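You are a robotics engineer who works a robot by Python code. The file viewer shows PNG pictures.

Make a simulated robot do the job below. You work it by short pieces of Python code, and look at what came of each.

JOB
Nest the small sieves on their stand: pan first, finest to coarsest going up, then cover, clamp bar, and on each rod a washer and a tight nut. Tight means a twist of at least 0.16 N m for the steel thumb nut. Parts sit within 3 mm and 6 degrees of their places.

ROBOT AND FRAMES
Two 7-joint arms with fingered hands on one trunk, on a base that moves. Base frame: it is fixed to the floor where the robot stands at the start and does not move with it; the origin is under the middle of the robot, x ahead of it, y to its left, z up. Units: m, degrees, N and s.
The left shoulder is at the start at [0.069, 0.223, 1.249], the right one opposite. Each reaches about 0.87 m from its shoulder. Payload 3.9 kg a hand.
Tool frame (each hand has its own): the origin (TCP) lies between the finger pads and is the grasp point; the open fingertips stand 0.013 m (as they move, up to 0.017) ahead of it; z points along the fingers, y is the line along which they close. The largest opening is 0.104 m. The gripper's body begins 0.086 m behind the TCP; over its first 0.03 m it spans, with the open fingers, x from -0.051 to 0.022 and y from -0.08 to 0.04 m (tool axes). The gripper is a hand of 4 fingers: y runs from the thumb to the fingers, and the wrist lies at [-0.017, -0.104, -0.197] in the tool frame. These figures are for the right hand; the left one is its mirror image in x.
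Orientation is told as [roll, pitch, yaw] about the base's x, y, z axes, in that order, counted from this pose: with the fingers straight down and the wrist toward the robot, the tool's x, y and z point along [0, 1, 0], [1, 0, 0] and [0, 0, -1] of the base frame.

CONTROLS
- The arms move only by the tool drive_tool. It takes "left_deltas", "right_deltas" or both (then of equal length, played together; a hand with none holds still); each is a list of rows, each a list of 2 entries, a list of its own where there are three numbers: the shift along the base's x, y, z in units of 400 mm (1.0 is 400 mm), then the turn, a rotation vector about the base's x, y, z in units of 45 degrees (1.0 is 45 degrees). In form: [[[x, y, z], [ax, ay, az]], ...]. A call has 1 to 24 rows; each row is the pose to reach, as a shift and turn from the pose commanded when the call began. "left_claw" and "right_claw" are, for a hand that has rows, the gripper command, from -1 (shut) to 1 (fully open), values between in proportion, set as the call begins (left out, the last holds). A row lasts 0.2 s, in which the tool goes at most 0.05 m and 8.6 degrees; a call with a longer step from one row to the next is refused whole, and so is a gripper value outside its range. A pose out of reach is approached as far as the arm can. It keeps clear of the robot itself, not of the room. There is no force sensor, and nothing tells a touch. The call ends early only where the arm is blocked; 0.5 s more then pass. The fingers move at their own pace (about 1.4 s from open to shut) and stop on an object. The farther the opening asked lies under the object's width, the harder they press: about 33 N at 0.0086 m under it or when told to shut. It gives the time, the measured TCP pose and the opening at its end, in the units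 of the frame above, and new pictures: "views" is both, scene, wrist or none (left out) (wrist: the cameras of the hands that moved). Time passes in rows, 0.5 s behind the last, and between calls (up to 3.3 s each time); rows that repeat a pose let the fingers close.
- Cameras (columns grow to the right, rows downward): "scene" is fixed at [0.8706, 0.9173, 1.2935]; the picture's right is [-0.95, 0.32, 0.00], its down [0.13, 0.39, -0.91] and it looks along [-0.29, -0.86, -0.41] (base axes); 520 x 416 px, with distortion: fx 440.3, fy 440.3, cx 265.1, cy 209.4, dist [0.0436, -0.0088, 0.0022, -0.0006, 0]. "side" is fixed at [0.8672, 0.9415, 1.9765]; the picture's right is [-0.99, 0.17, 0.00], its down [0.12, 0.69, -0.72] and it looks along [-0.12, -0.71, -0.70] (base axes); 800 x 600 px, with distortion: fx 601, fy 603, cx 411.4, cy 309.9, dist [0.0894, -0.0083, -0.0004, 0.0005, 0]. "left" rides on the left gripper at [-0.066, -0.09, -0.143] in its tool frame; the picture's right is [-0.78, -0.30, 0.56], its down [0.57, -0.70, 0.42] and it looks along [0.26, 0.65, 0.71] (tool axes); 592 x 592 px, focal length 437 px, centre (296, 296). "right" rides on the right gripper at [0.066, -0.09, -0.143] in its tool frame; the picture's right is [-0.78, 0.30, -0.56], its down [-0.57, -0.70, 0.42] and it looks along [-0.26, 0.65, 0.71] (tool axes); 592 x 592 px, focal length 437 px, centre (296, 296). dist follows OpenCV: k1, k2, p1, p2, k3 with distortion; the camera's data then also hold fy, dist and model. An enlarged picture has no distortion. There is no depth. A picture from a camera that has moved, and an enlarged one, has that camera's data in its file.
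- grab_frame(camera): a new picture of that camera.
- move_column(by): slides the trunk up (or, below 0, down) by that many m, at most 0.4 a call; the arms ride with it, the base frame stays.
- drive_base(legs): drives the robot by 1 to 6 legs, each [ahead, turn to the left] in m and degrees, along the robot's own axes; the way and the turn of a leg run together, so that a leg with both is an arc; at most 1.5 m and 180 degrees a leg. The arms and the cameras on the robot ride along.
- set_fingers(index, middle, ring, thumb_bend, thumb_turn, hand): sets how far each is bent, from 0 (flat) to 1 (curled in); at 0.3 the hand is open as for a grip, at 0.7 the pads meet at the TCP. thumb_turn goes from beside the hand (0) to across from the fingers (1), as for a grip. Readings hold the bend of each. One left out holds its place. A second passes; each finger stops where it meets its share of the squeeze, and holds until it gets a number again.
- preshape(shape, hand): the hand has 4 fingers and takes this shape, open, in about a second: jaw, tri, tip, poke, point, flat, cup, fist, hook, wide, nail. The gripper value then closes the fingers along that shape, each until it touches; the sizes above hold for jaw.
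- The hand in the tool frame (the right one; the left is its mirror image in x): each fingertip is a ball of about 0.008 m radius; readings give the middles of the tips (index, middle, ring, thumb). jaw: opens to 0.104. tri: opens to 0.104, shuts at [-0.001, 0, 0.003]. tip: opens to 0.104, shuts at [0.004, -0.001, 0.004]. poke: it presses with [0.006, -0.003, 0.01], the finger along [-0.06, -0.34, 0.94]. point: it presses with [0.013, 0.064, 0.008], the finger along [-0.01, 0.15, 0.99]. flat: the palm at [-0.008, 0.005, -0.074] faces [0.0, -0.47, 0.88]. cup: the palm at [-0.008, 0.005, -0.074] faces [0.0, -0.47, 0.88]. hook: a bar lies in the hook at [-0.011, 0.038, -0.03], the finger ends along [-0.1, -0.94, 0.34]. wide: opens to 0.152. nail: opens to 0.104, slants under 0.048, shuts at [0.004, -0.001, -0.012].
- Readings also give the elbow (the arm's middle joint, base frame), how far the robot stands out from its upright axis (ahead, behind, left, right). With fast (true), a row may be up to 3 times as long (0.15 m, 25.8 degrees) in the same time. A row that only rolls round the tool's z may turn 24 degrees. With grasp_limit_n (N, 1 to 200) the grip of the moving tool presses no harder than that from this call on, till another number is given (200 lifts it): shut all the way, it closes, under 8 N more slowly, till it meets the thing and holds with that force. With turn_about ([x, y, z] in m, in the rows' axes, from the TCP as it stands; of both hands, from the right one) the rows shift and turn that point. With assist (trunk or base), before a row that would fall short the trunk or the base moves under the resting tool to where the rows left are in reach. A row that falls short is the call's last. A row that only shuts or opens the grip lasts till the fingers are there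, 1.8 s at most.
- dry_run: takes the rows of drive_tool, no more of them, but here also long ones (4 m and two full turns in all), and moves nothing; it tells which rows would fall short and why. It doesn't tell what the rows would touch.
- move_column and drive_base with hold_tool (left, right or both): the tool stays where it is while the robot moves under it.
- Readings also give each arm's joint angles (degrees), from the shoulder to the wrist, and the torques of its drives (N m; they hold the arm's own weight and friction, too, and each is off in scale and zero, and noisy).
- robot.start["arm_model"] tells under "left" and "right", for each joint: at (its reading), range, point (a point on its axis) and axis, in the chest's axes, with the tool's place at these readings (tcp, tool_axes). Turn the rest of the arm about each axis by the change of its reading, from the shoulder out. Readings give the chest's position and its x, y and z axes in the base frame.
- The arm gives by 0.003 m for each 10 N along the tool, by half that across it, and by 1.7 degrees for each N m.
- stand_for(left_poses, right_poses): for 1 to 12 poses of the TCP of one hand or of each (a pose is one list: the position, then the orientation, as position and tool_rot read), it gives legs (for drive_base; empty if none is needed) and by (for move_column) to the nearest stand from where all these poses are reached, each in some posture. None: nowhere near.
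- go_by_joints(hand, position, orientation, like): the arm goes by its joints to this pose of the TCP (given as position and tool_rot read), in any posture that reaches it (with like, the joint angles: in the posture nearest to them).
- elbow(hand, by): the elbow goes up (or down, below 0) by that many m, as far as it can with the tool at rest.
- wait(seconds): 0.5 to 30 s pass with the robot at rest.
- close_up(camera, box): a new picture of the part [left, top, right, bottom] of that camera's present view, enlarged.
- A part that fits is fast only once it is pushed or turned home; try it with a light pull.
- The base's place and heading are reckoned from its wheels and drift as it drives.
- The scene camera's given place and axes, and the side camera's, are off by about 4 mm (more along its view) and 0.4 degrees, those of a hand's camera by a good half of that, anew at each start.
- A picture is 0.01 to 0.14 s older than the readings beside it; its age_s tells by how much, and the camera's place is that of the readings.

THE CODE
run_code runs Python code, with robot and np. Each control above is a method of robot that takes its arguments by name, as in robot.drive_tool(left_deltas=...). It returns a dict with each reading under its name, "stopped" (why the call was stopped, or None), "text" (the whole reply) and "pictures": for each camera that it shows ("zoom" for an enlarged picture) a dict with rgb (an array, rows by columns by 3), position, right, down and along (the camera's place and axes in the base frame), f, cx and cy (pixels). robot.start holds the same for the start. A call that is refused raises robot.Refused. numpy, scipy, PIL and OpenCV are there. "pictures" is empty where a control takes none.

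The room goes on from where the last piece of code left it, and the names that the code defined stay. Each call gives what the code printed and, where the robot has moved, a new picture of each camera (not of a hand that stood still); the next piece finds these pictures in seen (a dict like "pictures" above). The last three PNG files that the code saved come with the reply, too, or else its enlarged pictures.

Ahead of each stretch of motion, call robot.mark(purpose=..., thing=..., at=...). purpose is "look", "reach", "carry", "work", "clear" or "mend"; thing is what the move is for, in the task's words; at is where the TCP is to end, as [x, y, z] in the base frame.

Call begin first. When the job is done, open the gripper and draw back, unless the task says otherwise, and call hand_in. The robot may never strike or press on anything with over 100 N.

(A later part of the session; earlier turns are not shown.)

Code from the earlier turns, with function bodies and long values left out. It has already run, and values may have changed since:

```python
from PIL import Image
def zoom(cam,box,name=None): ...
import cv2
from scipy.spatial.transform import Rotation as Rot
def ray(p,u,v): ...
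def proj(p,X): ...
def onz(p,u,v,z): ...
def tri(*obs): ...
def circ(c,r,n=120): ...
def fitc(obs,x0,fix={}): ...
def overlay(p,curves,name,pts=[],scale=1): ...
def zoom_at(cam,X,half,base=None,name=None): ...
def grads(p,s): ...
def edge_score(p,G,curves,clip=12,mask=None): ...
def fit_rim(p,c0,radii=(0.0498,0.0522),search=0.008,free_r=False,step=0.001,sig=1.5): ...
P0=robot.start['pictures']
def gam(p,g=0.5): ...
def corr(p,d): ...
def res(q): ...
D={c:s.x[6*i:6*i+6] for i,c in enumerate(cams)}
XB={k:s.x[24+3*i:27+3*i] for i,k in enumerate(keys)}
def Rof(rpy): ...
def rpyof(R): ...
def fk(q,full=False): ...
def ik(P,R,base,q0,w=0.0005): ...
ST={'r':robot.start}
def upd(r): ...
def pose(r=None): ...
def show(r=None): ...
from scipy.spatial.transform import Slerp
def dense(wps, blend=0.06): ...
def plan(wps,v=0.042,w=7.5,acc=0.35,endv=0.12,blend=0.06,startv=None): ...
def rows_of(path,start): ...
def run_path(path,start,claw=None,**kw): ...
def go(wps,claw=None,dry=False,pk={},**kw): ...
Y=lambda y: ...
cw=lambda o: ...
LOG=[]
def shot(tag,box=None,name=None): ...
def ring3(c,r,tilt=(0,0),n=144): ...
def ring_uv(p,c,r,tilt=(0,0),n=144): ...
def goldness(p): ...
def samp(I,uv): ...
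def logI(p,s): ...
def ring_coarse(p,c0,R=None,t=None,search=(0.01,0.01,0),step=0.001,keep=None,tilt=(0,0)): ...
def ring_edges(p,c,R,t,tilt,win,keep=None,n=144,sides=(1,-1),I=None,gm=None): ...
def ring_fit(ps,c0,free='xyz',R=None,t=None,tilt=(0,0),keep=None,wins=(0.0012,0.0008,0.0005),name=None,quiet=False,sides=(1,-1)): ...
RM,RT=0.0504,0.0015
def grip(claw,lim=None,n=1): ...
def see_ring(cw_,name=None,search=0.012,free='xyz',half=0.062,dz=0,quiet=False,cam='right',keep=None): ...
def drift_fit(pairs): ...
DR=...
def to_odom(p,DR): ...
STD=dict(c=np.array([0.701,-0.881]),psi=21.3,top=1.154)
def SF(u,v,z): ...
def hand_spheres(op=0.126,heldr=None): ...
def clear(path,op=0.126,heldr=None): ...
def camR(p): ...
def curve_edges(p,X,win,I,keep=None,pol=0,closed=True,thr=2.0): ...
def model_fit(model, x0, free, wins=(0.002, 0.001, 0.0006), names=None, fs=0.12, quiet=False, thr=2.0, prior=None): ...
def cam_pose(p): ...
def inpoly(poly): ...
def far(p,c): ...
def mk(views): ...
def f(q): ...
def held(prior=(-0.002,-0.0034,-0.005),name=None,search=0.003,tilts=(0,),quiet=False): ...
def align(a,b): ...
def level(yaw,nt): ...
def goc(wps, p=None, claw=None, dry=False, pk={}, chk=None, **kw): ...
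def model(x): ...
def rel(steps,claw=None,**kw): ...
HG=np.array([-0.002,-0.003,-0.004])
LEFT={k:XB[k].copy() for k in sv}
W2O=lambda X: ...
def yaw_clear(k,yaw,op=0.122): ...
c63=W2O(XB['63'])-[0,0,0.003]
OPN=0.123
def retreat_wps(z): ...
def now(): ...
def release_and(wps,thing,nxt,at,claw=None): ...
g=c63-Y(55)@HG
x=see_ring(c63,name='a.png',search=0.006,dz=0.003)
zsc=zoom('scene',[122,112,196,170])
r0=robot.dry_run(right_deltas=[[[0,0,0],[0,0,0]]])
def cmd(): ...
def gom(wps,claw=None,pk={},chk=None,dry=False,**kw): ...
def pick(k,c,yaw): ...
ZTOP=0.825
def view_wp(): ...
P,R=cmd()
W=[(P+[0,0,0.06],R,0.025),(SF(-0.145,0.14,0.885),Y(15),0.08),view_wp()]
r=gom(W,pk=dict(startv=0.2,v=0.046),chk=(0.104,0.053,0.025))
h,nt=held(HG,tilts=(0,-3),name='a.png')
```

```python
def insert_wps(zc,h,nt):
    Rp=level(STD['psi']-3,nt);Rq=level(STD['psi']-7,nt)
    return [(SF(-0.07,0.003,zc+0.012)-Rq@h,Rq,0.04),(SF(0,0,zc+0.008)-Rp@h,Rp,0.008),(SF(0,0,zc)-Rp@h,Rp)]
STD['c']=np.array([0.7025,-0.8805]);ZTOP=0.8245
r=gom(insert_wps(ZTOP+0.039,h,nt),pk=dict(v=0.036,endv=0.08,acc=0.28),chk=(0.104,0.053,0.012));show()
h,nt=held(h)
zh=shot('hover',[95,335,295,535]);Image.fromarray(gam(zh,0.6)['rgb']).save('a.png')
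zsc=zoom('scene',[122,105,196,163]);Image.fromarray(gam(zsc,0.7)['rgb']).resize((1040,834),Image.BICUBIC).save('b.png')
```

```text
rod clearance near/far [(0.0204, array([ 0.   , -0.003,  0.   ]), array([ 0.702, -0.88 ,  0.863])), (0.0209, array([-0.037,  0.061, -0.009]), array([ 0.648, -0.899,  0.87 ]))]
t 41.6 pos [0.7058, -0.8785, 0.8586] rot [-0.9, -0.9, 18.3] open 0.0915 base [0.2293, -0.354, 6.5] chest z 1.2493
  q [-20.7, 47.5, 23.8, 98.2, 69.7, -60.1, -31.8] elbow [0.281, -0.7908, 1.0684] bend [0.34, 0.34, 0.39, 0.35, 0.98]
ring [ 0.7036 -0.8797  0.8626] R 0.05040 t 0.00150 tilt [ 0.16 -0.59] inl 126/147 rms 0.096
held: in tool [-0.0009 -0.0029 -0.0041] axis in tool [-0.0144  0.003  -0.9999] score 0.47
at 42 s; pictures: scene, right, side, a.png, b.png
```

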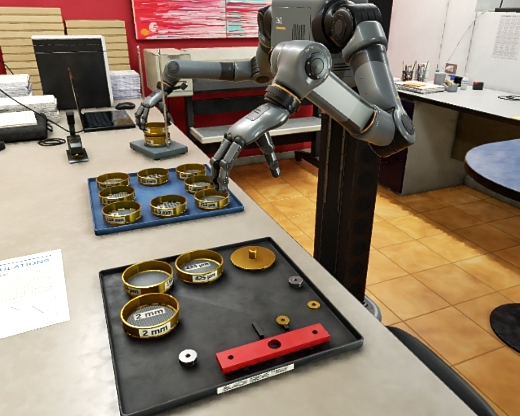

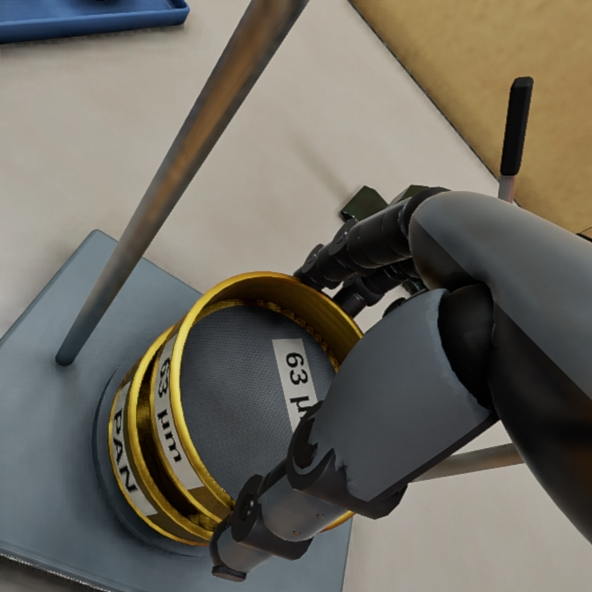

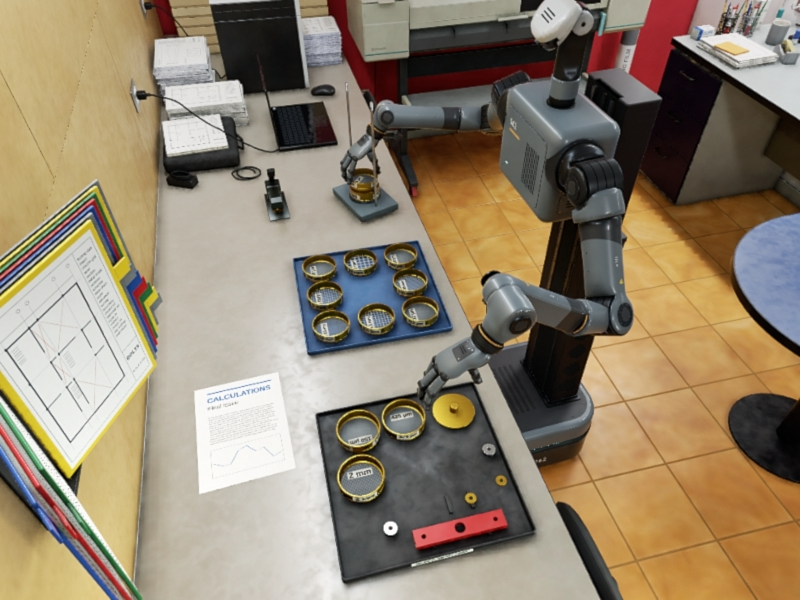

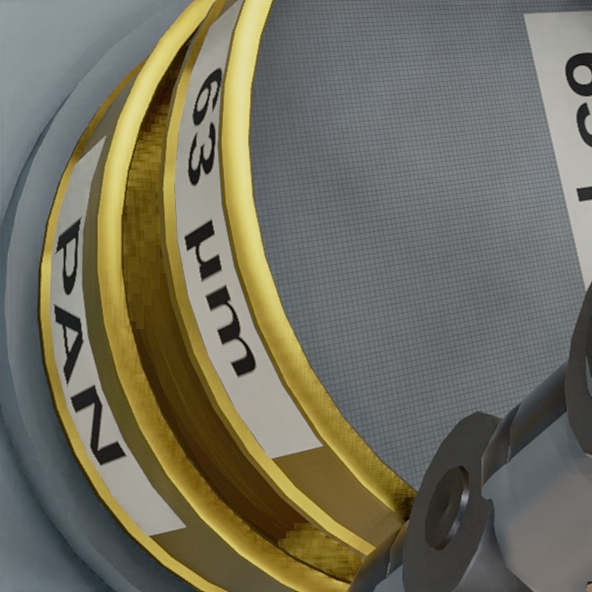

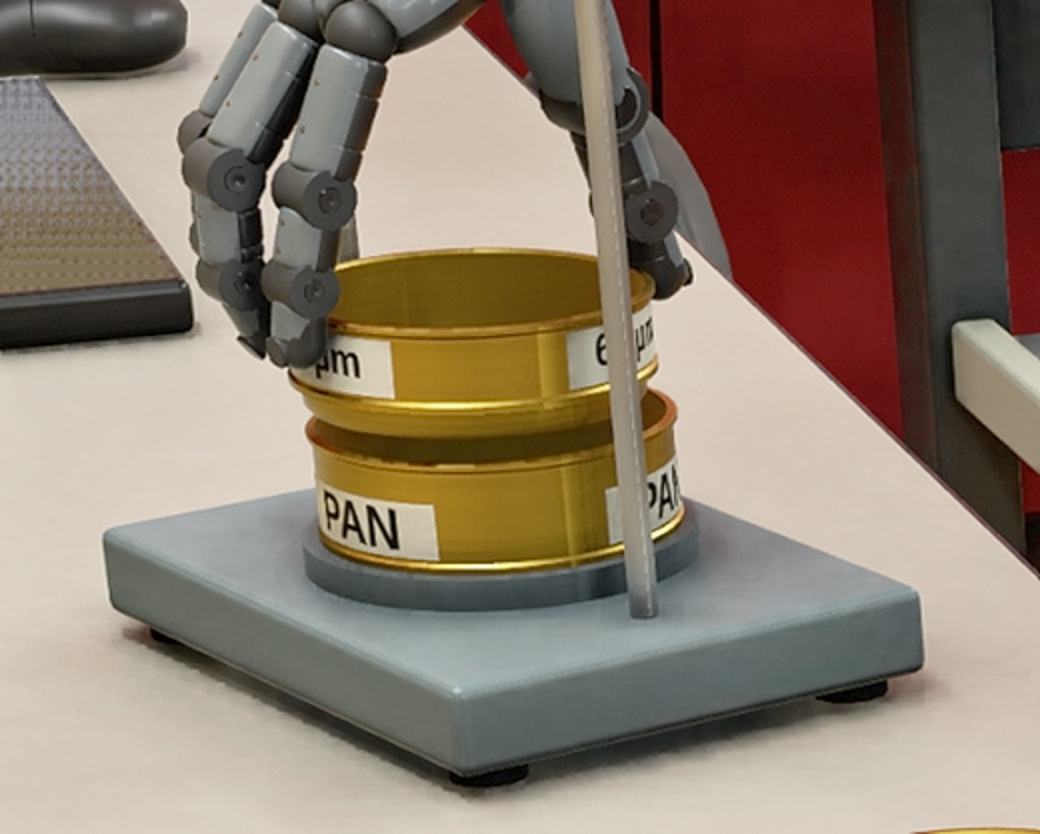

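```python
def lower_rim(zt,name=None,box=(85,290,335,560),search=0.005):
    p=shot('lower',list(box));hx=held.x
    uvh,_,_=ring_uv(p,hx[:3]-[0,0,0.0205],0.0545,hx[5:]);uvr,_,_=ring_uv(p,hx[:3],0.0545,hx[5:])
    hull=cv2.convexHull(np.vstack([uvh,uvr]).astype(np.float32))[:,0]
    ins=inpoly(hull);keep=lambda uv:~ins(uv)
    c,s=ring_coarse(p,np.r_[hx[:2],zt],search=(search,search,0),step=0.0007,keep=keep)
    y=ring_fit(p,c,'xy',keep=keep,name=name);y3=ring_fit(p,y[:3],'xyz',keep=keep)
    return y,y3
y,y3=lower_rim(ZTOP,'a.png');print('lower - held',y[:3]-held.x[:3],y3[:3]-held.x[:3])
def fixed_pair(zh,zl,cams=('scene','side'),names=(None,None)):
    out=[]
    for cam,nm in zip(cams,names):
        c0=np.r_[W0,zh]
        z=corr(zoom_at(cam,c0-[0,0,0.025],0.075,corr(P0[cam],D[cam])),D[cam])
        cc,s=ring_coarse(z,c0,search=(0.008,0.016,0));a=ring_fit(z,cc,'xy',wins=(0.0015,0.001),quiet=True)
        uvh,_,_=ring_uv(z,a[:3]-[0,0,0.03],0.05);uvr,_,_=ring_uv(z,a[:3],0.054);ub,_,_=ring_uv(z,a[:3]-[0,0,0.021],0.054)
        ins=inpoly(cv2.convexHull(np.vstack([uvh,uvr,ub]).astype(np.float32))[:,0]);keep=lambda uv:~ins(uv)
        cc,s=ring_coarse(z,np.r_[a[:2],zl],search=(0.006,0.01,0),step=0.0007,keep=keep);b=ring_fit(z,cc,'xy',wins=(0.0015,0.001),keep=keep,quiet=True)
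        d=b[:2]-a[:2];los=a[:2]-z['position'][:2];los/=np.linalg.norm(los)
        print(cam,'lower-held',d,'lateral %.4f along %.4f'%(d@np.array([-los[1],los[0]]),d@los),a[:2]);out.append(d)
        if nm:overlay(z,[ring3(a[:3],RM),ring3(b[:3],RM)],nm)
    return out
W0=np.array([0.714,-0.880])
fixed_pair(held.x[2],ZTOP,names=('b.png','c.png'))
```

```text
ring [ 0.701  -0.8791  0.8245] R 0.05040 t 0.00150 tilt [0. 0.] inl 78/78 rms 0.040
ring [ 0.7009 -0.8791  0.8248] R 0.05040 t 0.00150 tilt [0. 0.] inl 78/78 rms 0.042
lower - held [-0.0026  0.0005 -0.0381] [-0.0027  0.0006 -0.0378]
scene lower-held [-0.0033 -0.001 ] lateral -0.0032 along 0.0013 [ 0.7154 -0.8877]
side lower-held [-0.0039 -0.001 ] lateral -0.0038 along 0.0013 [ 0.7168 -0.8823]
at 42 s; pictures: a.png, b.png, c.png
```

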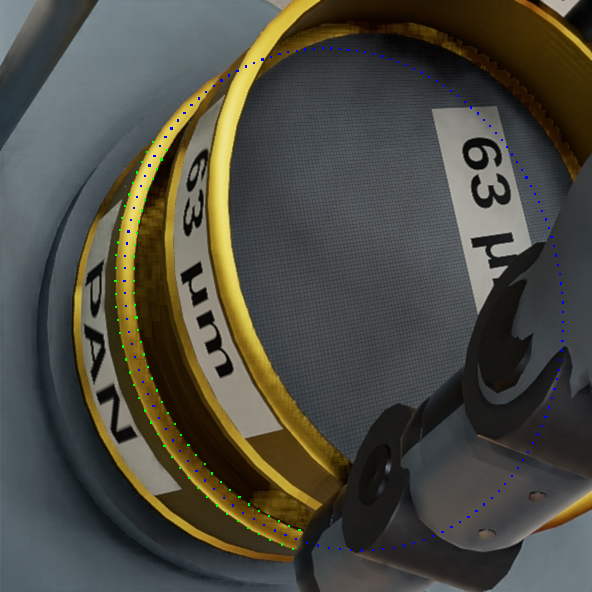

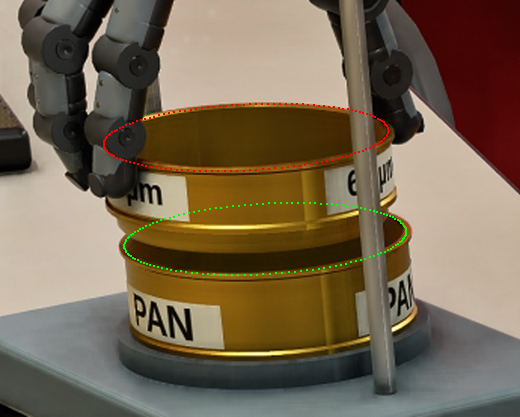

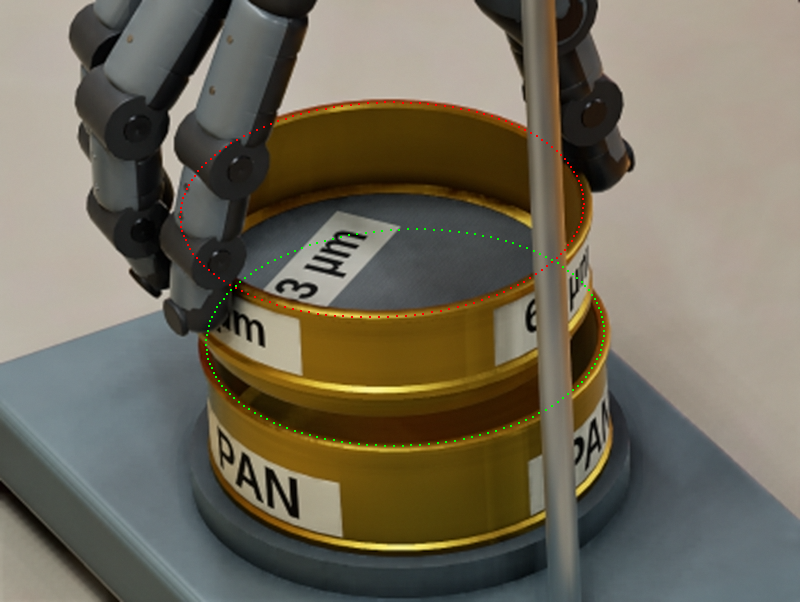

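```python
def sil(p,c,r,t,tilt,n=144):
    X=ring3(c,r,tilt,n);T=np.roll(X,-1,0)-np.roll(X,1,0);V=X-p['position'];N=np.cross(T,V);N/=np.linalg.norm(N,axis=1)[:,None]
    if np.mean(np.sum(N*(X-c),1))<0:N=-N
    return X+N*t,X,N
def inside(p,Xc,uv):
    poly=proj(p,Xc).astype(np.float32);return np.array([cv2.pointPolygonTest(poly,(float(u),float(v)),True) for u,v in uv])
GM={}
def gmask(p):
    k=id(p['rgb'])
    if k not in GM:
        if len(GM)>6:GM.clear()
        GM[k]=(p['rgb'],goldness(p).astype(float))
    return GM[k][1]
def sieve_curves(p,x,geo,parts='oibm',extra=None):
    c=x[:3];tl=x[3:5];ax=Rot.from_rotvec([*tl,0]).apply([0,0,1]);gm=gmask(p);t=geo['t']
    Xo,Xm,N=sil(p,c,geo['R'],t,tl);Xi=Xm-N*t;M=[]
    ex=(lambda uv:extra(uv)) if extra else (lambda uv:True)
    g=lambda X:samp(gm,proj(p,X))>0.9
    los=(c-p['position'])[:2];los=los/np.linalg.norm(los);cs=((Xm-c)[:,:2]@los)/geo['R']
    if 'o' in parts:M.append((p,Xo,lambda uv,X:g(Xm)&g(Xm+N*t*0.5)&ex(uv),True))
    if 'i' in parts:M.append((p,Xi,lambda uv,X:g(Xm)&(cs<0.3)&ex(uv),True))
    if 'b' in parts:
        Xb,Xbm,Nb=sil(p,c-ax*geo['db'],geo['Rb'],t,tl)
        M.append((p,Xb,lambda uv,X:g(Xbm+Nb*t*0.5)&(inside(p,Xo,uv)<-6)&ex(uv),True))
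    if 'm' in parts:
        Xa=ring3(c-ax*geo['dm'],geo['Rm'],tl);Xa2=ring3(c-ax*geo['dm'],geo['Rm']+0.0012,tl)
        M.append((p,Xa,lambda uv,X:g(Xa2)&(inside(p,Xi,uv)>10)&ex(uv),True))
    return M
GEO=dict(R=0.0504,t=0.0015,db=0.0207,Rb=0.0504,dm=0.02,Rm=0.046)
rings=[p for p in LOG if p['tag']=='ring']
views=[(rings[3],[0.7575,-0.3992,0.7873]),(rings[0],[0.7638,-0.5284,0.787]),(rings[2],[0.6363,-0.5341,0.7859])]
def model(x):
    geo=dict(GEO,t=x[0],db=x[1],Rb=x[2],dm=x[3],Rm=x[4]);M=[]
    for i,(p,_) in enumerate(views):M+=sieve_curves(p,np.r_[x[7+3*i:10+3*i],x[5:7]],geo)
    return M
x0=np.r_[0.0015,0.0207,0.0504,0.02,0.046,0,0,np.concatenate([v[1] for v in views])]
for d in (0.018,0.02,0.022):
    x0[3]=d;xg=model_fit(model,x0,[0,1,2,3,4]+list(range(7,16)),wins=(0.002,0.001,0.0005),names=['a.png','b.png'] if d==0.02 else None)
```

```text
fit [ 0.0014  0.021   0.05    0.0113  0.0449  0.      0.      0.7576 -0.3992  0.7871  0.7638 -0.5284  0.7869  0.636  -0.5342  0.7867] inl 583/627 rms 0.089
fit [ 0.0014  0.021   0.05    0.023   0.0458  0.      0.      0.7575 -0.3993  0.7874  0.7639 -0.5284  0.7869  0.6361 -0.5342  0.7865] inl 695/724 rms 0.081
fit [ 0.0014  0.021   0.05    0.023   0.0458  0.      0.      0.7575 -0.3993  0.7874  0.7639 -0.5284  0.7868  0.6361 -0.5342  0.7865] inl 694/725 rms 0.079
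at 42 s; pictures: a.png, b.png
```

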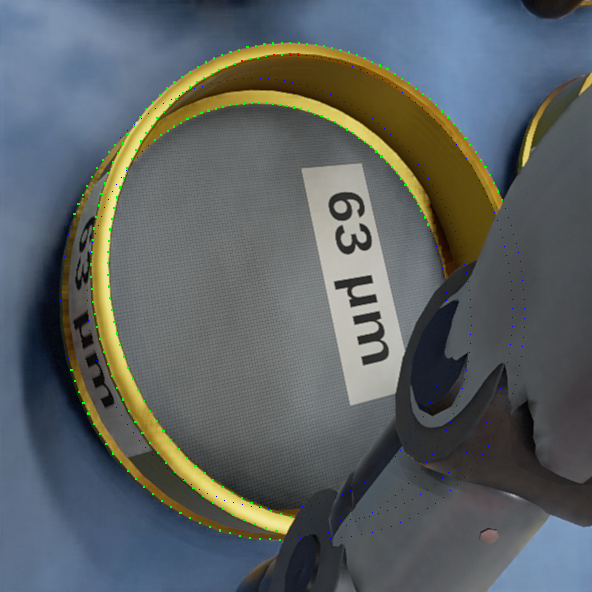

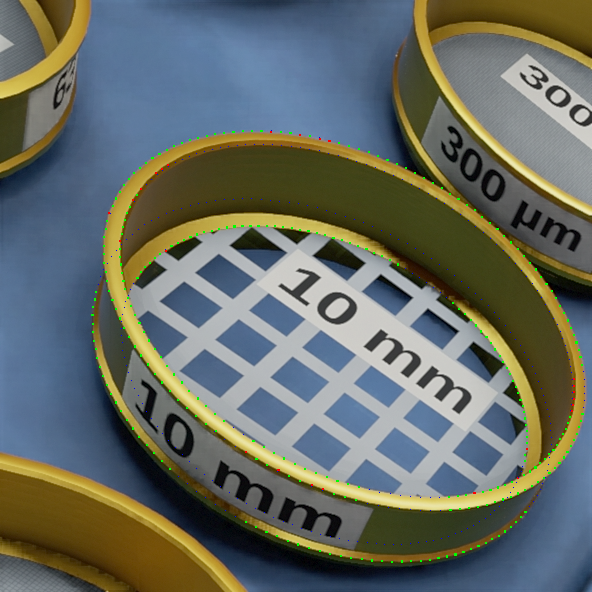

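```python
GEO.update(t=float(xg[0]),db=float(xg[1]),Rb=float(xg[2]),dm=float(xg[3]),Rm=float(xg[4]));print(GEO)
def sieve_fit(p,x0,free=(0,1,2,3,4),name=None,parts='oibm',extra=None,quiet=False,wins=(0.001,0.0006,0.0004)):
    return model_fit(lambda x:sieve_curves(p,x,GEO,parts,extra),x0,list(free),wins=wins,names=[name] if name else None,quiet=quiet,fs=0.1)
def held(prior=HG,name=None,tilts=(0,),search=0.003):
    p=shot('held',[110,240,400,545]);P,R=cam_pose(p);bb=[]
    for a in tilts:
        rv=R@np.array([0,np.radians(a),0]);cc,s=ring_coarse(p,P+R@np.array(prior),search=(search,search,0.004),tilt=rv[:2]);bb.append((s,cc,rv[:2]))
    s,cc,tl=max(bb,key=lambda t:t[0]);x=ring_fit(p,cc,'xyzab',tilt=tl,quiet=True)
    x=sieve_fit(p,np.r_[x[:3],x[5:]],name=name)
    n=Rot.from_rotvec([x[3],x[4],0]).apply([0,0,1]);h=R.T@(x[:3]-P);nt=R.T@n;held.p=p;held.x=np.r_[x[:3],RM,RT,x[3:]];held.n=n
    print('held: in tool',h,'axis in tool',nt,'tilt',np.degrees(x[3:]).round(2));return h,nt
h,nt=held(h,name='a.png')
y,y3=lower_rim(ZTOP);bot=held.x[:3]-held.n*0.03;print('lower - held bottom',y[:3]-bot,y3[:3]-bot)
```

```text
{'R': 0.0504, 't': 0.0014345518694482973, 'db': 0.0210153680465234, 'Rb': 0.05004310783513173, 'dm': 0.023031138912550694, 'Rm': 0.045771539840201894}
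fit [ 0.7042 -0.8796  0.8617  0.0098 -0.016 ] inl 173/185 rms 0.056
held: in tool [-0.001  -0.0023 -0.0032] axis in tool [-0.0192 -0.0046 -0.9998] tilt [ 0.56 -0.92]
ring [ 0.701  -0.8791  0.8245] R 0.05040 t 0.00150 tilt [0. 0.] inl 80/80 rms 0.039
ring [ 0.7009 -0.8791  0.8248] R 0.05040 t 0.00150 tilt [0. 0.] inl 80/80 rms 0.042
lower - held bottom [-0.0036  0.0002 -0.0072] [-0.0037  0.0002 -0.007 ]
at 42 s; pictures: a.png
```

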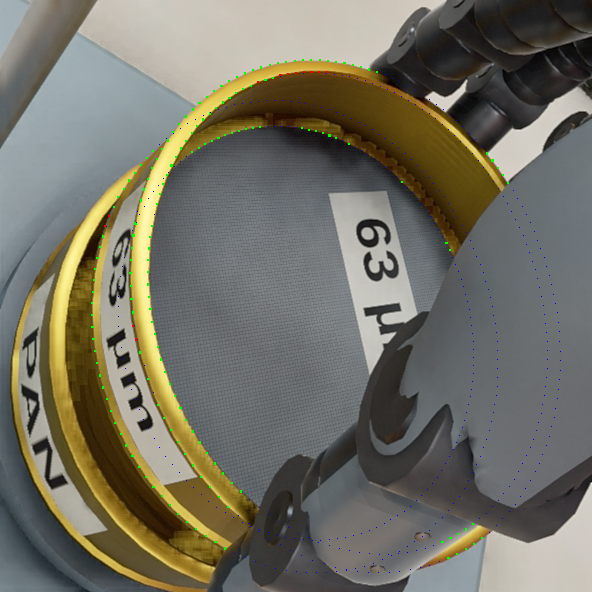

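```python
PITCH=0.024
def seat(y,pitch=PITCH,depth=0.03,press=0.0015,bias=(0,0)):
    P,R=cam_pose(held.p);bot=held.x[:3]-held.n*depth
    Q=align(held.n,[0,0,1]);rv=np.degrees(Rot.from_matrix(Q).as_rotvec())
    goal_bot=np.r_[y[:2]+bias,y[2]+pitch-depth-press]
    d=goal_bot+Q@(P-bot)-P;print('seat move',d,rv.round(2))
    assert np.linalg.norm(d[:2])<0.008 and -0.024<d[2]<-0.008
    big=np.linalg.norm(d[:2])>0.0015
    fr=([(0.55,0.03)] if big else [])+[(1,0.14),(1,0.38),(1,0.68),(1,0.9),(1,1)]
    return rel([(*(d[:2]*a),d[2]*b,*(rv*a)) for a,b in fr])
def check_seat(zt,name=None):
    hh,_=held(h);y,y3=lower_rim(zt,name,search=0.003)
    print('after: lower-held',y3[:3]-held.x[:3],y[:3]-held.x[:3],'slip',hh-h)
r=seat(y,bias=(0,-0.0003));show();print(r['right_joint torques'])
hh,_=held(h,name='a.png');print('slip',hh-h,'rim z',held.x[2])
def scene_stack(zc,name='b.png',half=0.075,cam='scene'):
    z=zoom_at(cam,np.r_[W0,zc],half,corr(P0[cam],D[cam]));Image.fromarray(gam(z,0.7)['rgb']).save(name)
scene_stack(0.83)
```

```text
seat move [-0.0032  0.0001 -0.0148] [-0.56  0.92  0.  ]
t 43.2 pos [0.7023, -0.8786, 0.8456] rot [-1.1, 0.3, 18.4] open 0.0917 base [0.2294, -0.354, 6.6] chest z 1.2493
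  q [-20.4, 47.2, 22.4, 97.0, 68.7, -59.5, -32.2] elbow [0.2816, -0.7915, 1.0685] bend [0.34, 0.34, 0.39, 0.35, 0.97]
[1.81, 12.35, 7.9, 4.36, -0.78, 0.08, -0.18]
fit [ 0.7016 -0.8799  0.8484 -0.0003 -0.0004] inl 163/179 rms 0.055
held: in tool [-0.0009 -0.0021 -0.0031] axis in tool [-0.0194 -0.0054 -0.9998] tilt [-0.02 -0.02]
slip [0.0001 0.0002 0.0001] rim z 0.8483949206933808
at 43 s; pictures: scene, right, side, a.png, b.png
```

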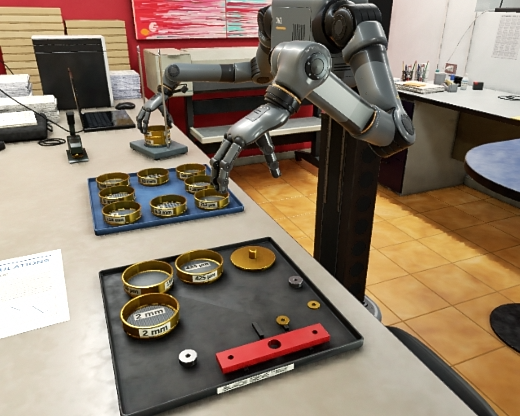

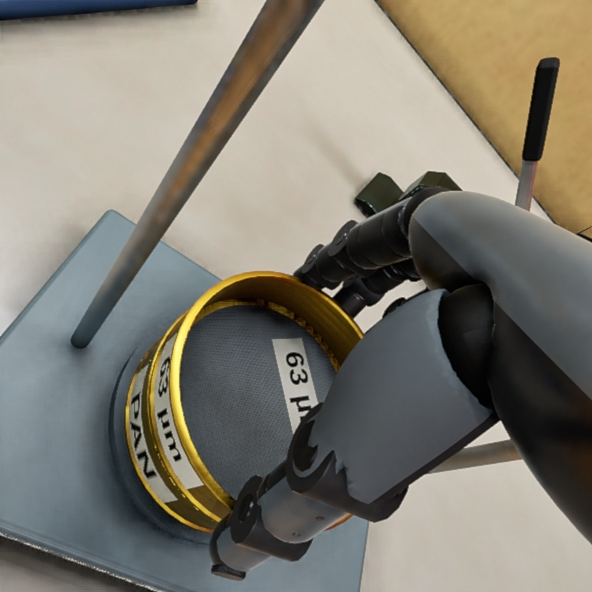

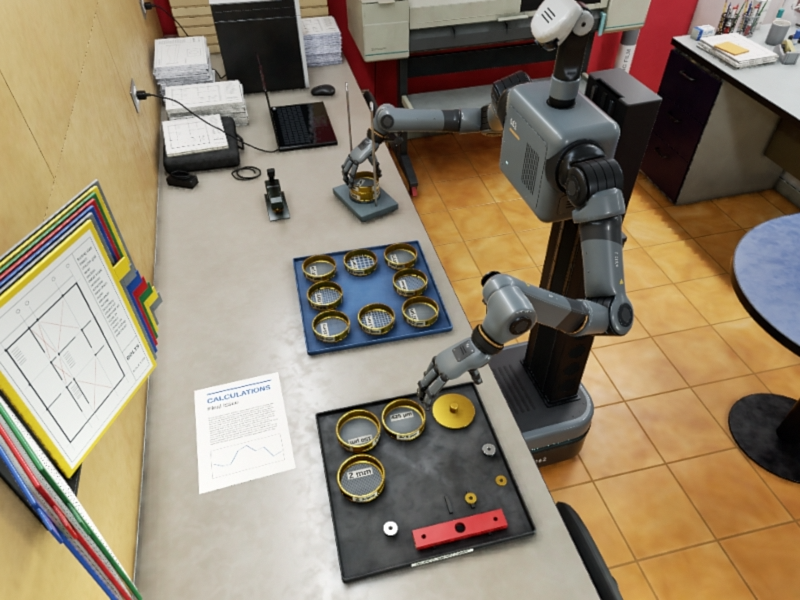

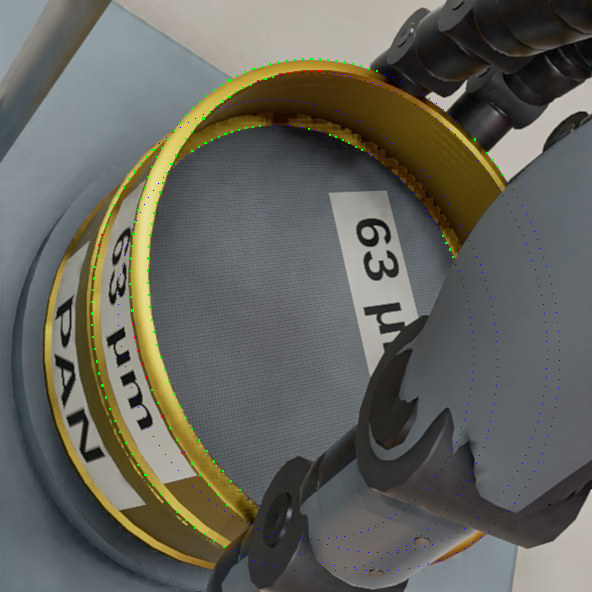

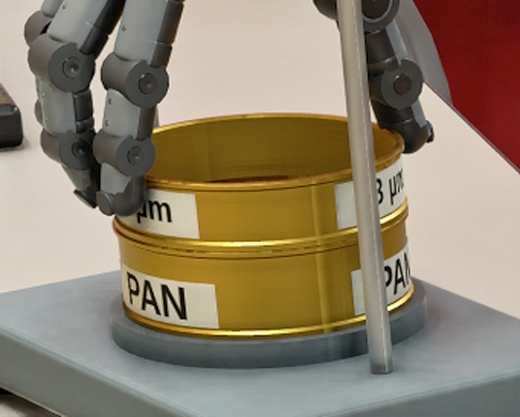

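```python
ZTOP=0.8485
print([(y,round(yaw_clear('150',y),4)) for y in range(20,90,5)])
def release_and(wps,thing,nxt,at,claw=None):
    st=cmd();path=plan([st]+wps,startv=0.25,v=0.046)
    if clear([st]+path,OPN,None)<0.012:raise Exception('rod')
    idx=np.unique(np.linspace(0,len(path)-1,min(24,len(path))).round().astype(int))
    t=robot.dry_run(right_deltas=rows_of([path[i] for i in idx],st))['text']
    if not t.startswith('every row is in reach'):raise Exception(t)
    robot.mark(purpose='clear',thing=thing,at=list(map(float,wps[1][0])))
    grip(cw(OPN) if claw is None else claw)
    robot.mark(purpose='reach',thing=nxt,at=list(map(float,at)))
    return run_path(path,st)
def base(): return np.array(ST['r']['robot x, y, heading'])
def turn_to(hd,ahead=0):
    r=upd(robot.drive_base(legs=[[ahead,float((hd-base()[2])/0.972)]]));return r
c=W2O(XB['150'])-[0,0,0.0025];yaw=55
g=c-Y(yaw)@HG
r=release_and(retreat_wps(ZTOP-0.003)[:2]+[(SF(-0.135,0.12,0.88),Y(5),0.07),((0.62,-0.66,0.875),Y(-5))],'63 µm sieve','150 µm sieve',g)
turn_to(73);show()
r=gom([(g+[-0.03,-0.04,0.075],Y(yaw),0.04),(g+[0,0,0.045],Y(yaw))],pk=dict(v=0.046));show()
x=see_ring(c,name='a.png',search=0.014,dz=0.002);print(x[:3]-c)
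scene_stack(0.83)
```

```text
[(20, np.float64(-0.0141)), (25, np.float64(-0.0108)), (30, np.float64(-0.0066)), (35, np.float64(-0.002)), (40, np.float64(0.0031)), (45, np.float64(0.0076)), (50, np.float64(0.0024)), (55, np.float64(-0.0023)), (60, np.float64(-0.0061)), (65, np.float64(-0.0088)), (70, np.float64(-0.0104)), (75, np.float64(-0.0107)), (80, np.float64(-0.0096)), (85, np.float64(-0.0084))]
rod clearance near/far [(0.0195, array([-0.037,  0.074, -0.045]), array([ 0.57 , -0.751,  0.878])), (0.021, array([-0.037,  0.074, -0.045]), array([ 0.635, -0.904,  0.89 ]))]
t 51.1 pos [0.6641, -0.1095, 0.8755] rot [0.0, 0.1, 62.5] open 0.1228 base [0.2246, -0.356, 73.8] chest z 1.2497
  q [-35.8, 13.4, 1.7, 139.8, 8.1, -68.2, 12.0] elbow [0.4754, -0.5142, 1.008] bend [0.25, 0.25, 0.24, 0.0, 0.97]
t 53.4 pos [0.8534, 0.0966, 0.8277] rot [-0.3, -0.1, 55.0] open 0.1228 base [0.2246, -0.356, 73.8] chest z 1.2497
  q [13.4, 25.4, 6.6, 80.0, 14.6, -60.4, 14.3] elbow [0.611, -0.2849, 1.0054] bend [0.25, 0.25, 0.24, 0.0, 0.97]
ring [0.8533 0.0844 0.7879] R 0.05040 t 0.00150 tilt [0. 0.] inl 166/178 rms 0.075
[-0.     -0.0085  0.0008]
at 53 s; pictures: scene, right, left, side, a.png, b.png
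```

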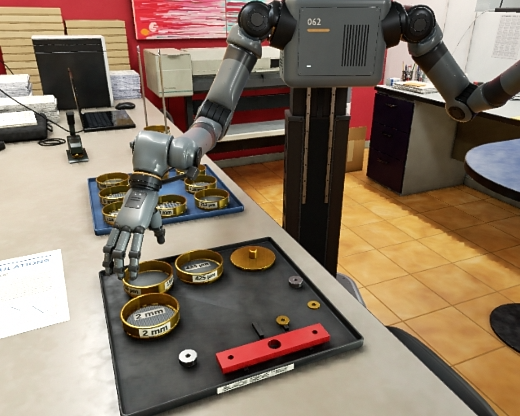

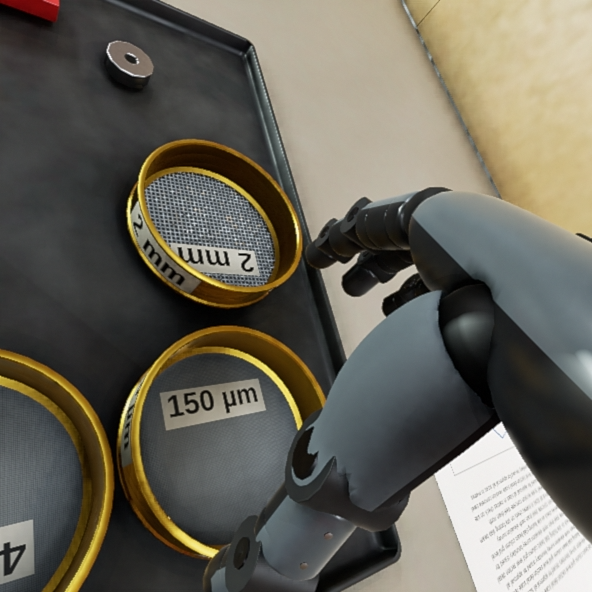

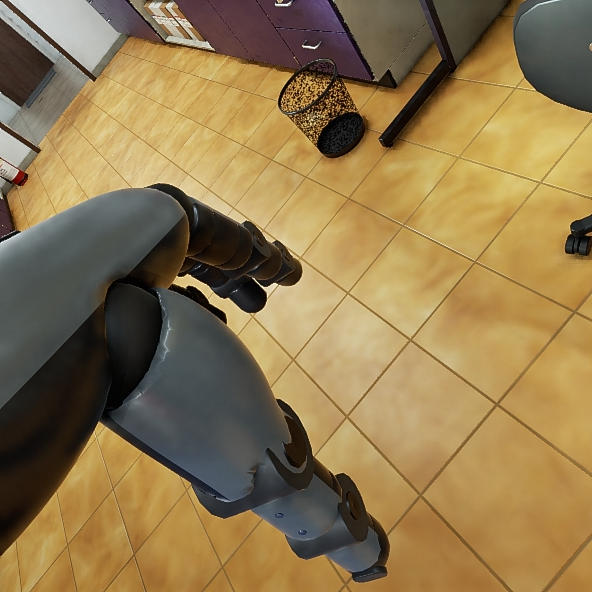

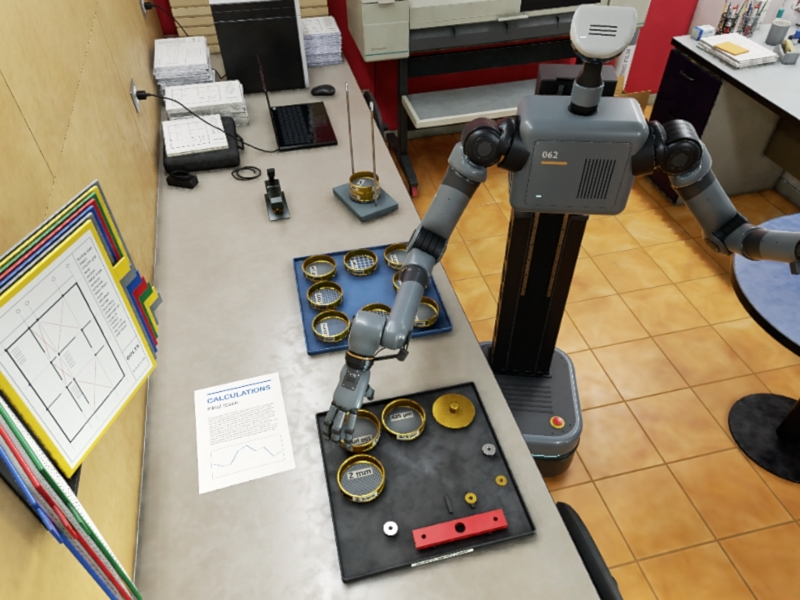

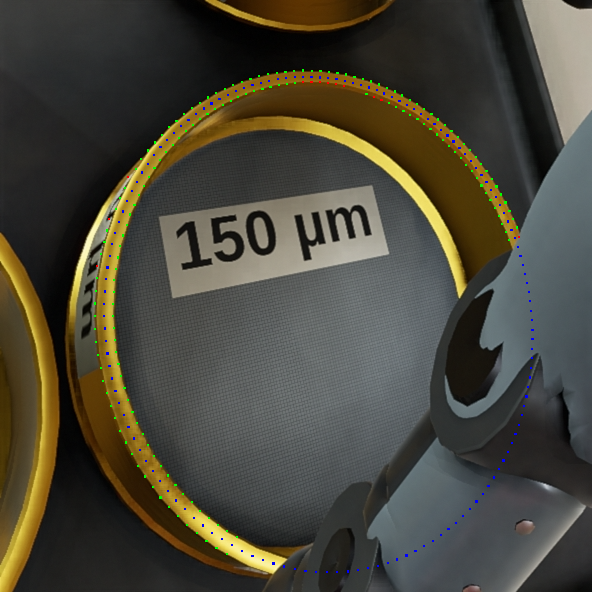

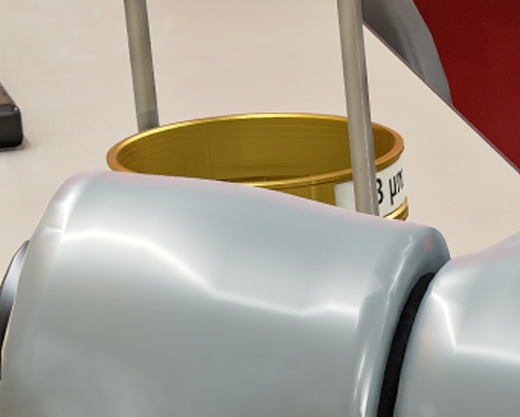

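```python
def pick(k,c,yaw):
    g=c-Y(yaw)@HG+[0,0,-0.0012]
    gom([(g+[0,0,0.024],Y(yaw),0.008),(g,Y(yaw))],pk=dict(v=0.02))
    P,R=now();print('at grasp, ring in tool',R.T@(c-P))
    r=grip(-1,18,n=2);print('grip',r['right_opening'],r['right_bend'])
    LEFT.pop(k,None);return held(HG)
HA=6.5
def in_base(P,yaw,hd=HA):
    # the pose now that becomes (P,yaw) once the base has turned to heading hd
    b=base();a=b[2]-hd;Rz=Rot.from_euler('z',a,degrees=True).as_matrix();B=np.r_[b[:2],0]
    return (Rz@(np.array(P)-B)+B,Y(yaw+a))
def via_pose(): return ((0.605,-0.675,max(0.88,ZTOP+0.075)),0)
h,nt=pick('150',x[:3],45)
robot.mark(purpose='carry',thing='150 µm sieve',at=list(map(float,SF(0,0,ZTOP+0.02))))
P,R=cmd();r=gom([(P+[0,0,0.065],R,0.03),in_base(*via_pose())],pk=dict(startv=0.2,v=0.046))
turn_to(HA);show()
h,nt=held(h)
xt=see_ring(SF(0,0,ZTOP),name='a.png',search=0.014,dz=0.0)
```

```text
at grasp, ring in tool [ 0.0002 -0.0039 -0.0052]
grip 0.115 [0.33, 0.34, 0.38, 0.1, 0.98]
fit [ 0.8522  0.0848  0.789  -0.0057  0.0048] inl 206/213 rms 0.069
held: in tool [ 0.0002 -0.0039 -0.0043] axis in tool [ 0.0059  0.0005 -1.    ] tilt [-0.33  0.27]
t 64.5 pos [0.5966, -0.678, 0.9231] rot [-0.1, -0.1, -1.3] open 0.0979 base [0.2308, -0.3555, 5.1] chest z 1.2497
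  q [-1.8, 130.6, -60.3, 141.1, -31.1, -26.4, 143.4] elbow [0.3564, -0.7993, 1.4183] bend [0.34, 0.35, 0.38, 0.28, 0.98]
fit [ 0.5932 -0.6796  0.9253  0.0184 -0.0089] inl 166/185 rms 0.076
held: in tool [-0.0004 -0.0031 -0.0034] axis in tool [-0.0202 -0.0065 -0.9998] tilt [ 1.05 -0.51]
ring [ 0.7032 -0.8901  0.843 ] R 0.05040 t 0.00150 tilt [0. 0.] inl 86/109 rms 0.083
at 65 s; pictures: scene, right, left, side, a.png
```

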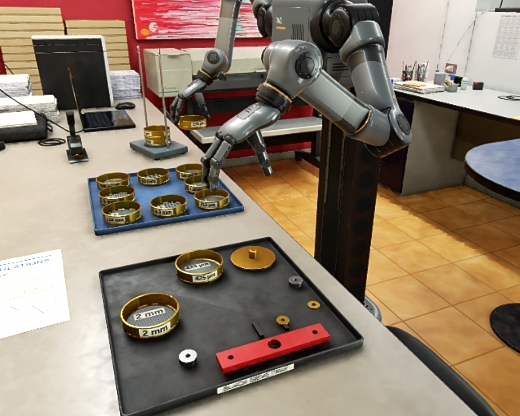

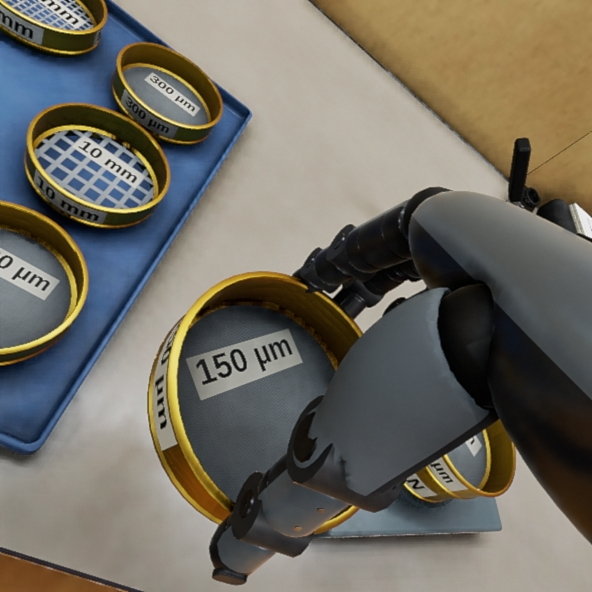

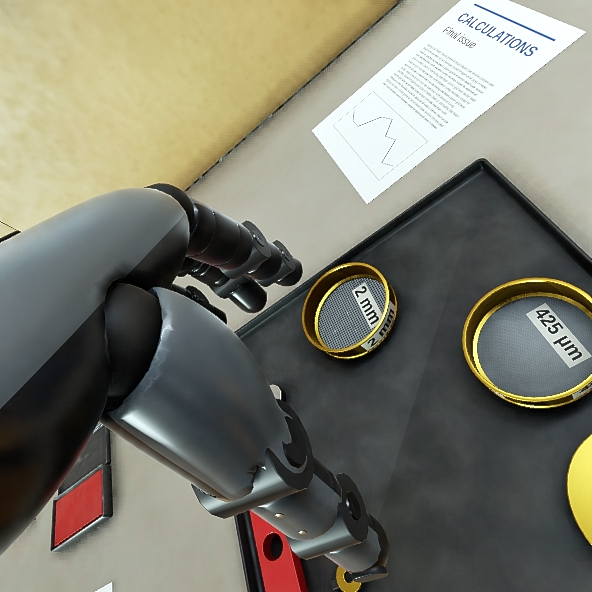

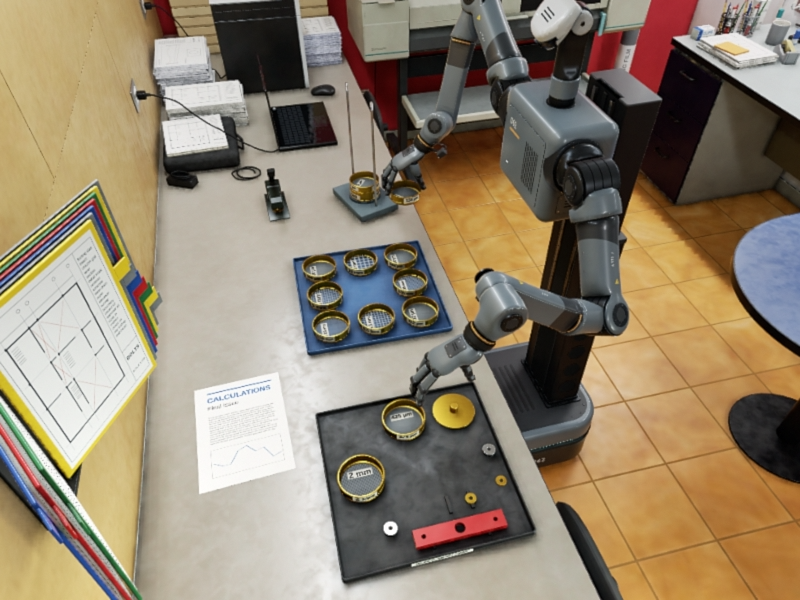

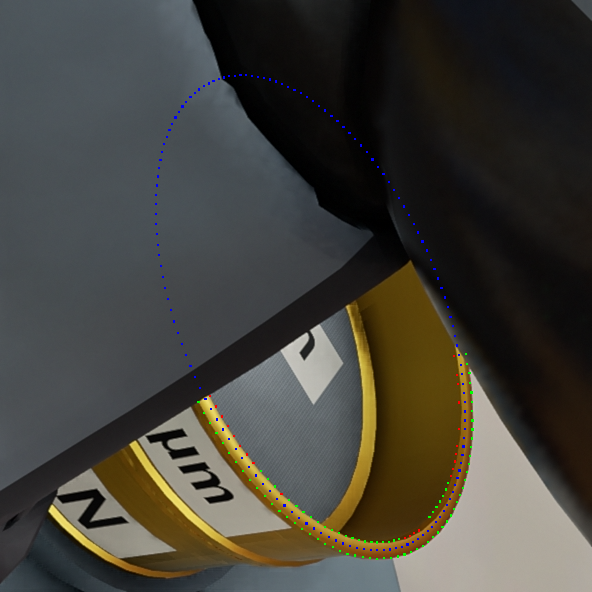

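```python
SW=DR[0].T@(np.r_[0.7020,-0.8800,0]-DR[1]);PSIW=21.5+1.363;print('stand in start frame',SW)
def set_drift(pairs):
    global DR
    DR=drift_fit(pairs);th=np.degrees(np.arctan2(DR[0][1,0],DR[0][0,0]))
    STD['c']=W2O(SW)[:2];STD['psi']=PSIW+th
    print('drift',round(th,2),DR[1],'stand',STD['c'],'res',[np.round(W2O(a)[:2]-b[:2],4) for a,b in pairs])
pairs=[]
for k in ('10','300','600'):
    x=see_ring(W2O(XB[k])-[0,0,0.0025],search=0.014,free='xy');pairs.append((XB[k],x[:3]))
set_drift(pairs)
xt=see_ring(SF(0,0,ZTOP),search=0.005,free='xy')
```

```text
stand in start frame [ 0.7175 -0.8767  0.    ]
ring [ 0.7627 -0.5297  0.7871] R 0.05040 t 0.00150 tilt [0. 0.] inl 175/258 rms 0.132
ring [ 0.8899 -0.5243  0.7871] R 0.05040 t 0.00150 tilt [0. 0.] inl 166/231 rms 0.116
ring [ 0.6348 -0.5353  0.7871] R 0.05040 t 0.00150 tilt [0. 0.] inl 106/126 rms 0.128
drift -1.41 [0.0047 0.0129 0.    ] stand [ 0.7003 -0.8812] res [array([-0.0001, -0.0001]), array([0.0008, 0.0001]), array([-0.0006,  0.    ])]
ring [ 0.6994 -0.8823  0.8485] R 0.05040 t 0.00150 tilt [0. 0.] inl 76/102 rms 0.087
at 65 s; pictures: 213_zoom.png, 215_zoom.png, 217_zoom.png
```

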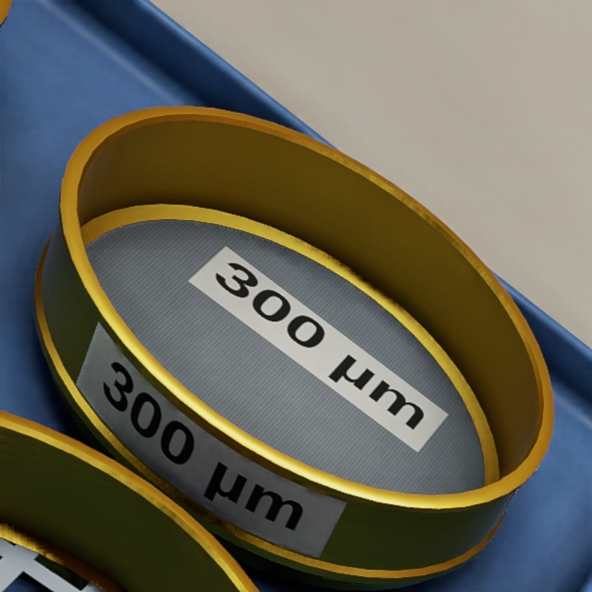

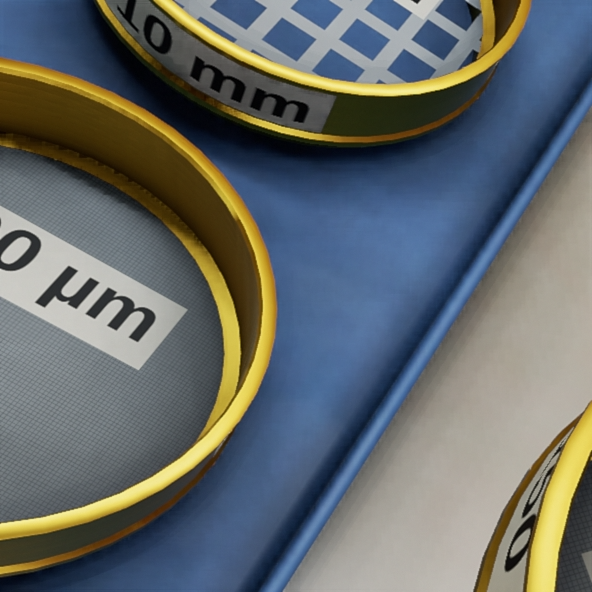

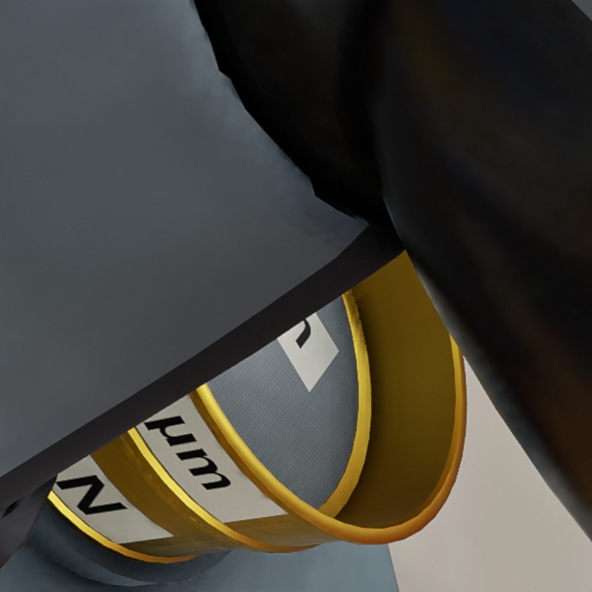

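```python
def plan(wps,v=0.042,w=7.5,acc=0.35,endv=0.12,blend=0.06,startv=None,slow=None):
    P,Rr=dense(wps,blend);dl=np.linalg.norm(np.diff(P,axis=0),axis=1);vv=np.full(len(dl),v)
    if slow: togo=np.cumsum(dl[::-1])[::-1];vv=np.minimum(v,slow[0]+slow[1]*togo)
    ds=np.maximum(dl/vv,np.degrees((Rr[1:]*Rr[:-1].inv()).magnitude())/w)+1e-9
    s=np.r_[0,np.cumsum(ds)];L=s[-1]
    for n in range(1,200):
        k=np.arange(n);st=np.minimum(1,np.minimum((startv or acc)+acc*k,endv+acc*(n-1-k)))
        if st.sum()>=L:break
    t=np.cumsum(st)/st.sum()*L
    Pp=np.c_[[np.interp(t,s,P[:,k]) for k in range(3)]].T
    Rp=Slerp(s,Rr)(np.clip(t,0,L))
    return [(Pp[i],Rp[i].as_matrix()) for i in range(n)]
def hover_wps(zc,h,nt):
    Rp=level(STD['psi']-3,nt)
    return [(SF(-0.145,0.12,max(zc+0.016,0.885)),Y(10),0.07),(SF(-0.135,-0.002,zc+0.014)-Rp@h,level(STD['psi']-6,nt),0.06),(SF(0,0,zc+0.008)-Rp@h,Rp,0.009),(SF(0,0,zc)-Rp@h,Rp)]
HK=dict(v=0.048,startv=0.25,slow=(0.008,0.28),endv=0.3)
def hover_measure(name='a.png',depth=0.03):
    global h,nt
    h,nt=held(h);y,y3=lower_rim(ZTOP,name);bot=held.x[:3]-held.n*depth
    print('lower - held bottom',y[:3]-bot,y3[:3]-bot);ok=ring_fit.inl>=45 and abs(y3[2]-y[2])<0.003
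    return (y+y3)/2,ok
r=gom(hover_wps(ZTOP+0.039,h,nt),pk=HK,chk=(0.104,0.053,0.012));show()
y,ok=hover_measure();print(ok)
fixed_pair(held.x[2],ZTOP);
```

```text
rod clearance near/far [(0.0207, array([ 0.   , -0.003,  0.   ]), array([ 0.702, -0.88 ,  0.888])), (0.0188, array([-0.037,  0.06 ,  0.   ]), array([ 0.646, -0.903,  0.895]))]
t 69.3 pos [0.7027, -0.8799, 0.8837] rot [-0.9, 0.3, 18.3] open 0.0913 base [0.2308, -0.3555, 5.0] chest z 1.2471
  q [78.5, 108.4, -137.0, 95.5, 21.7, 17.7, 65.2] elbow [0.3712, -0.8443, 1.3245] bend [0.34, 0.35, 0.38, 0.35, 0.98]
fit [ 0.7006 -0.8818  0.8872  0.0031  0.0113] inl 158/178 rms 0.055
held: in tool [-0.0008 -0.0032 -0.0035] axis in tool [-0.0232  0.0034 -0.9997] tilt [0.18 0.65]
ring [ 0.7007 -0.8803  0.8485] R 0.05040 t 0.00150 tilt [0. 0.] inl 58/68 rms 0.082
ring [ 0.7009 -0.8804  0.8478] R 0.05040 t 0.00150 tilt [0. 0.] inl 60/68 rms 0.095
lower - held bottom [ 0.0004  0.0014 -0.0087] [ 0.0006  0.0013 -0.0093]
True
scene lower-held [0.0013 0.0027] lateral 0.0011 along -0.0028 [ 0.7102 -0.8917]
side lower-held [0.0025 0.0025] lateral 0.0023 along -0.0027 [ 0.7102 -0.8853]
at 69 s; pictures: scene, right, side, a.png
```

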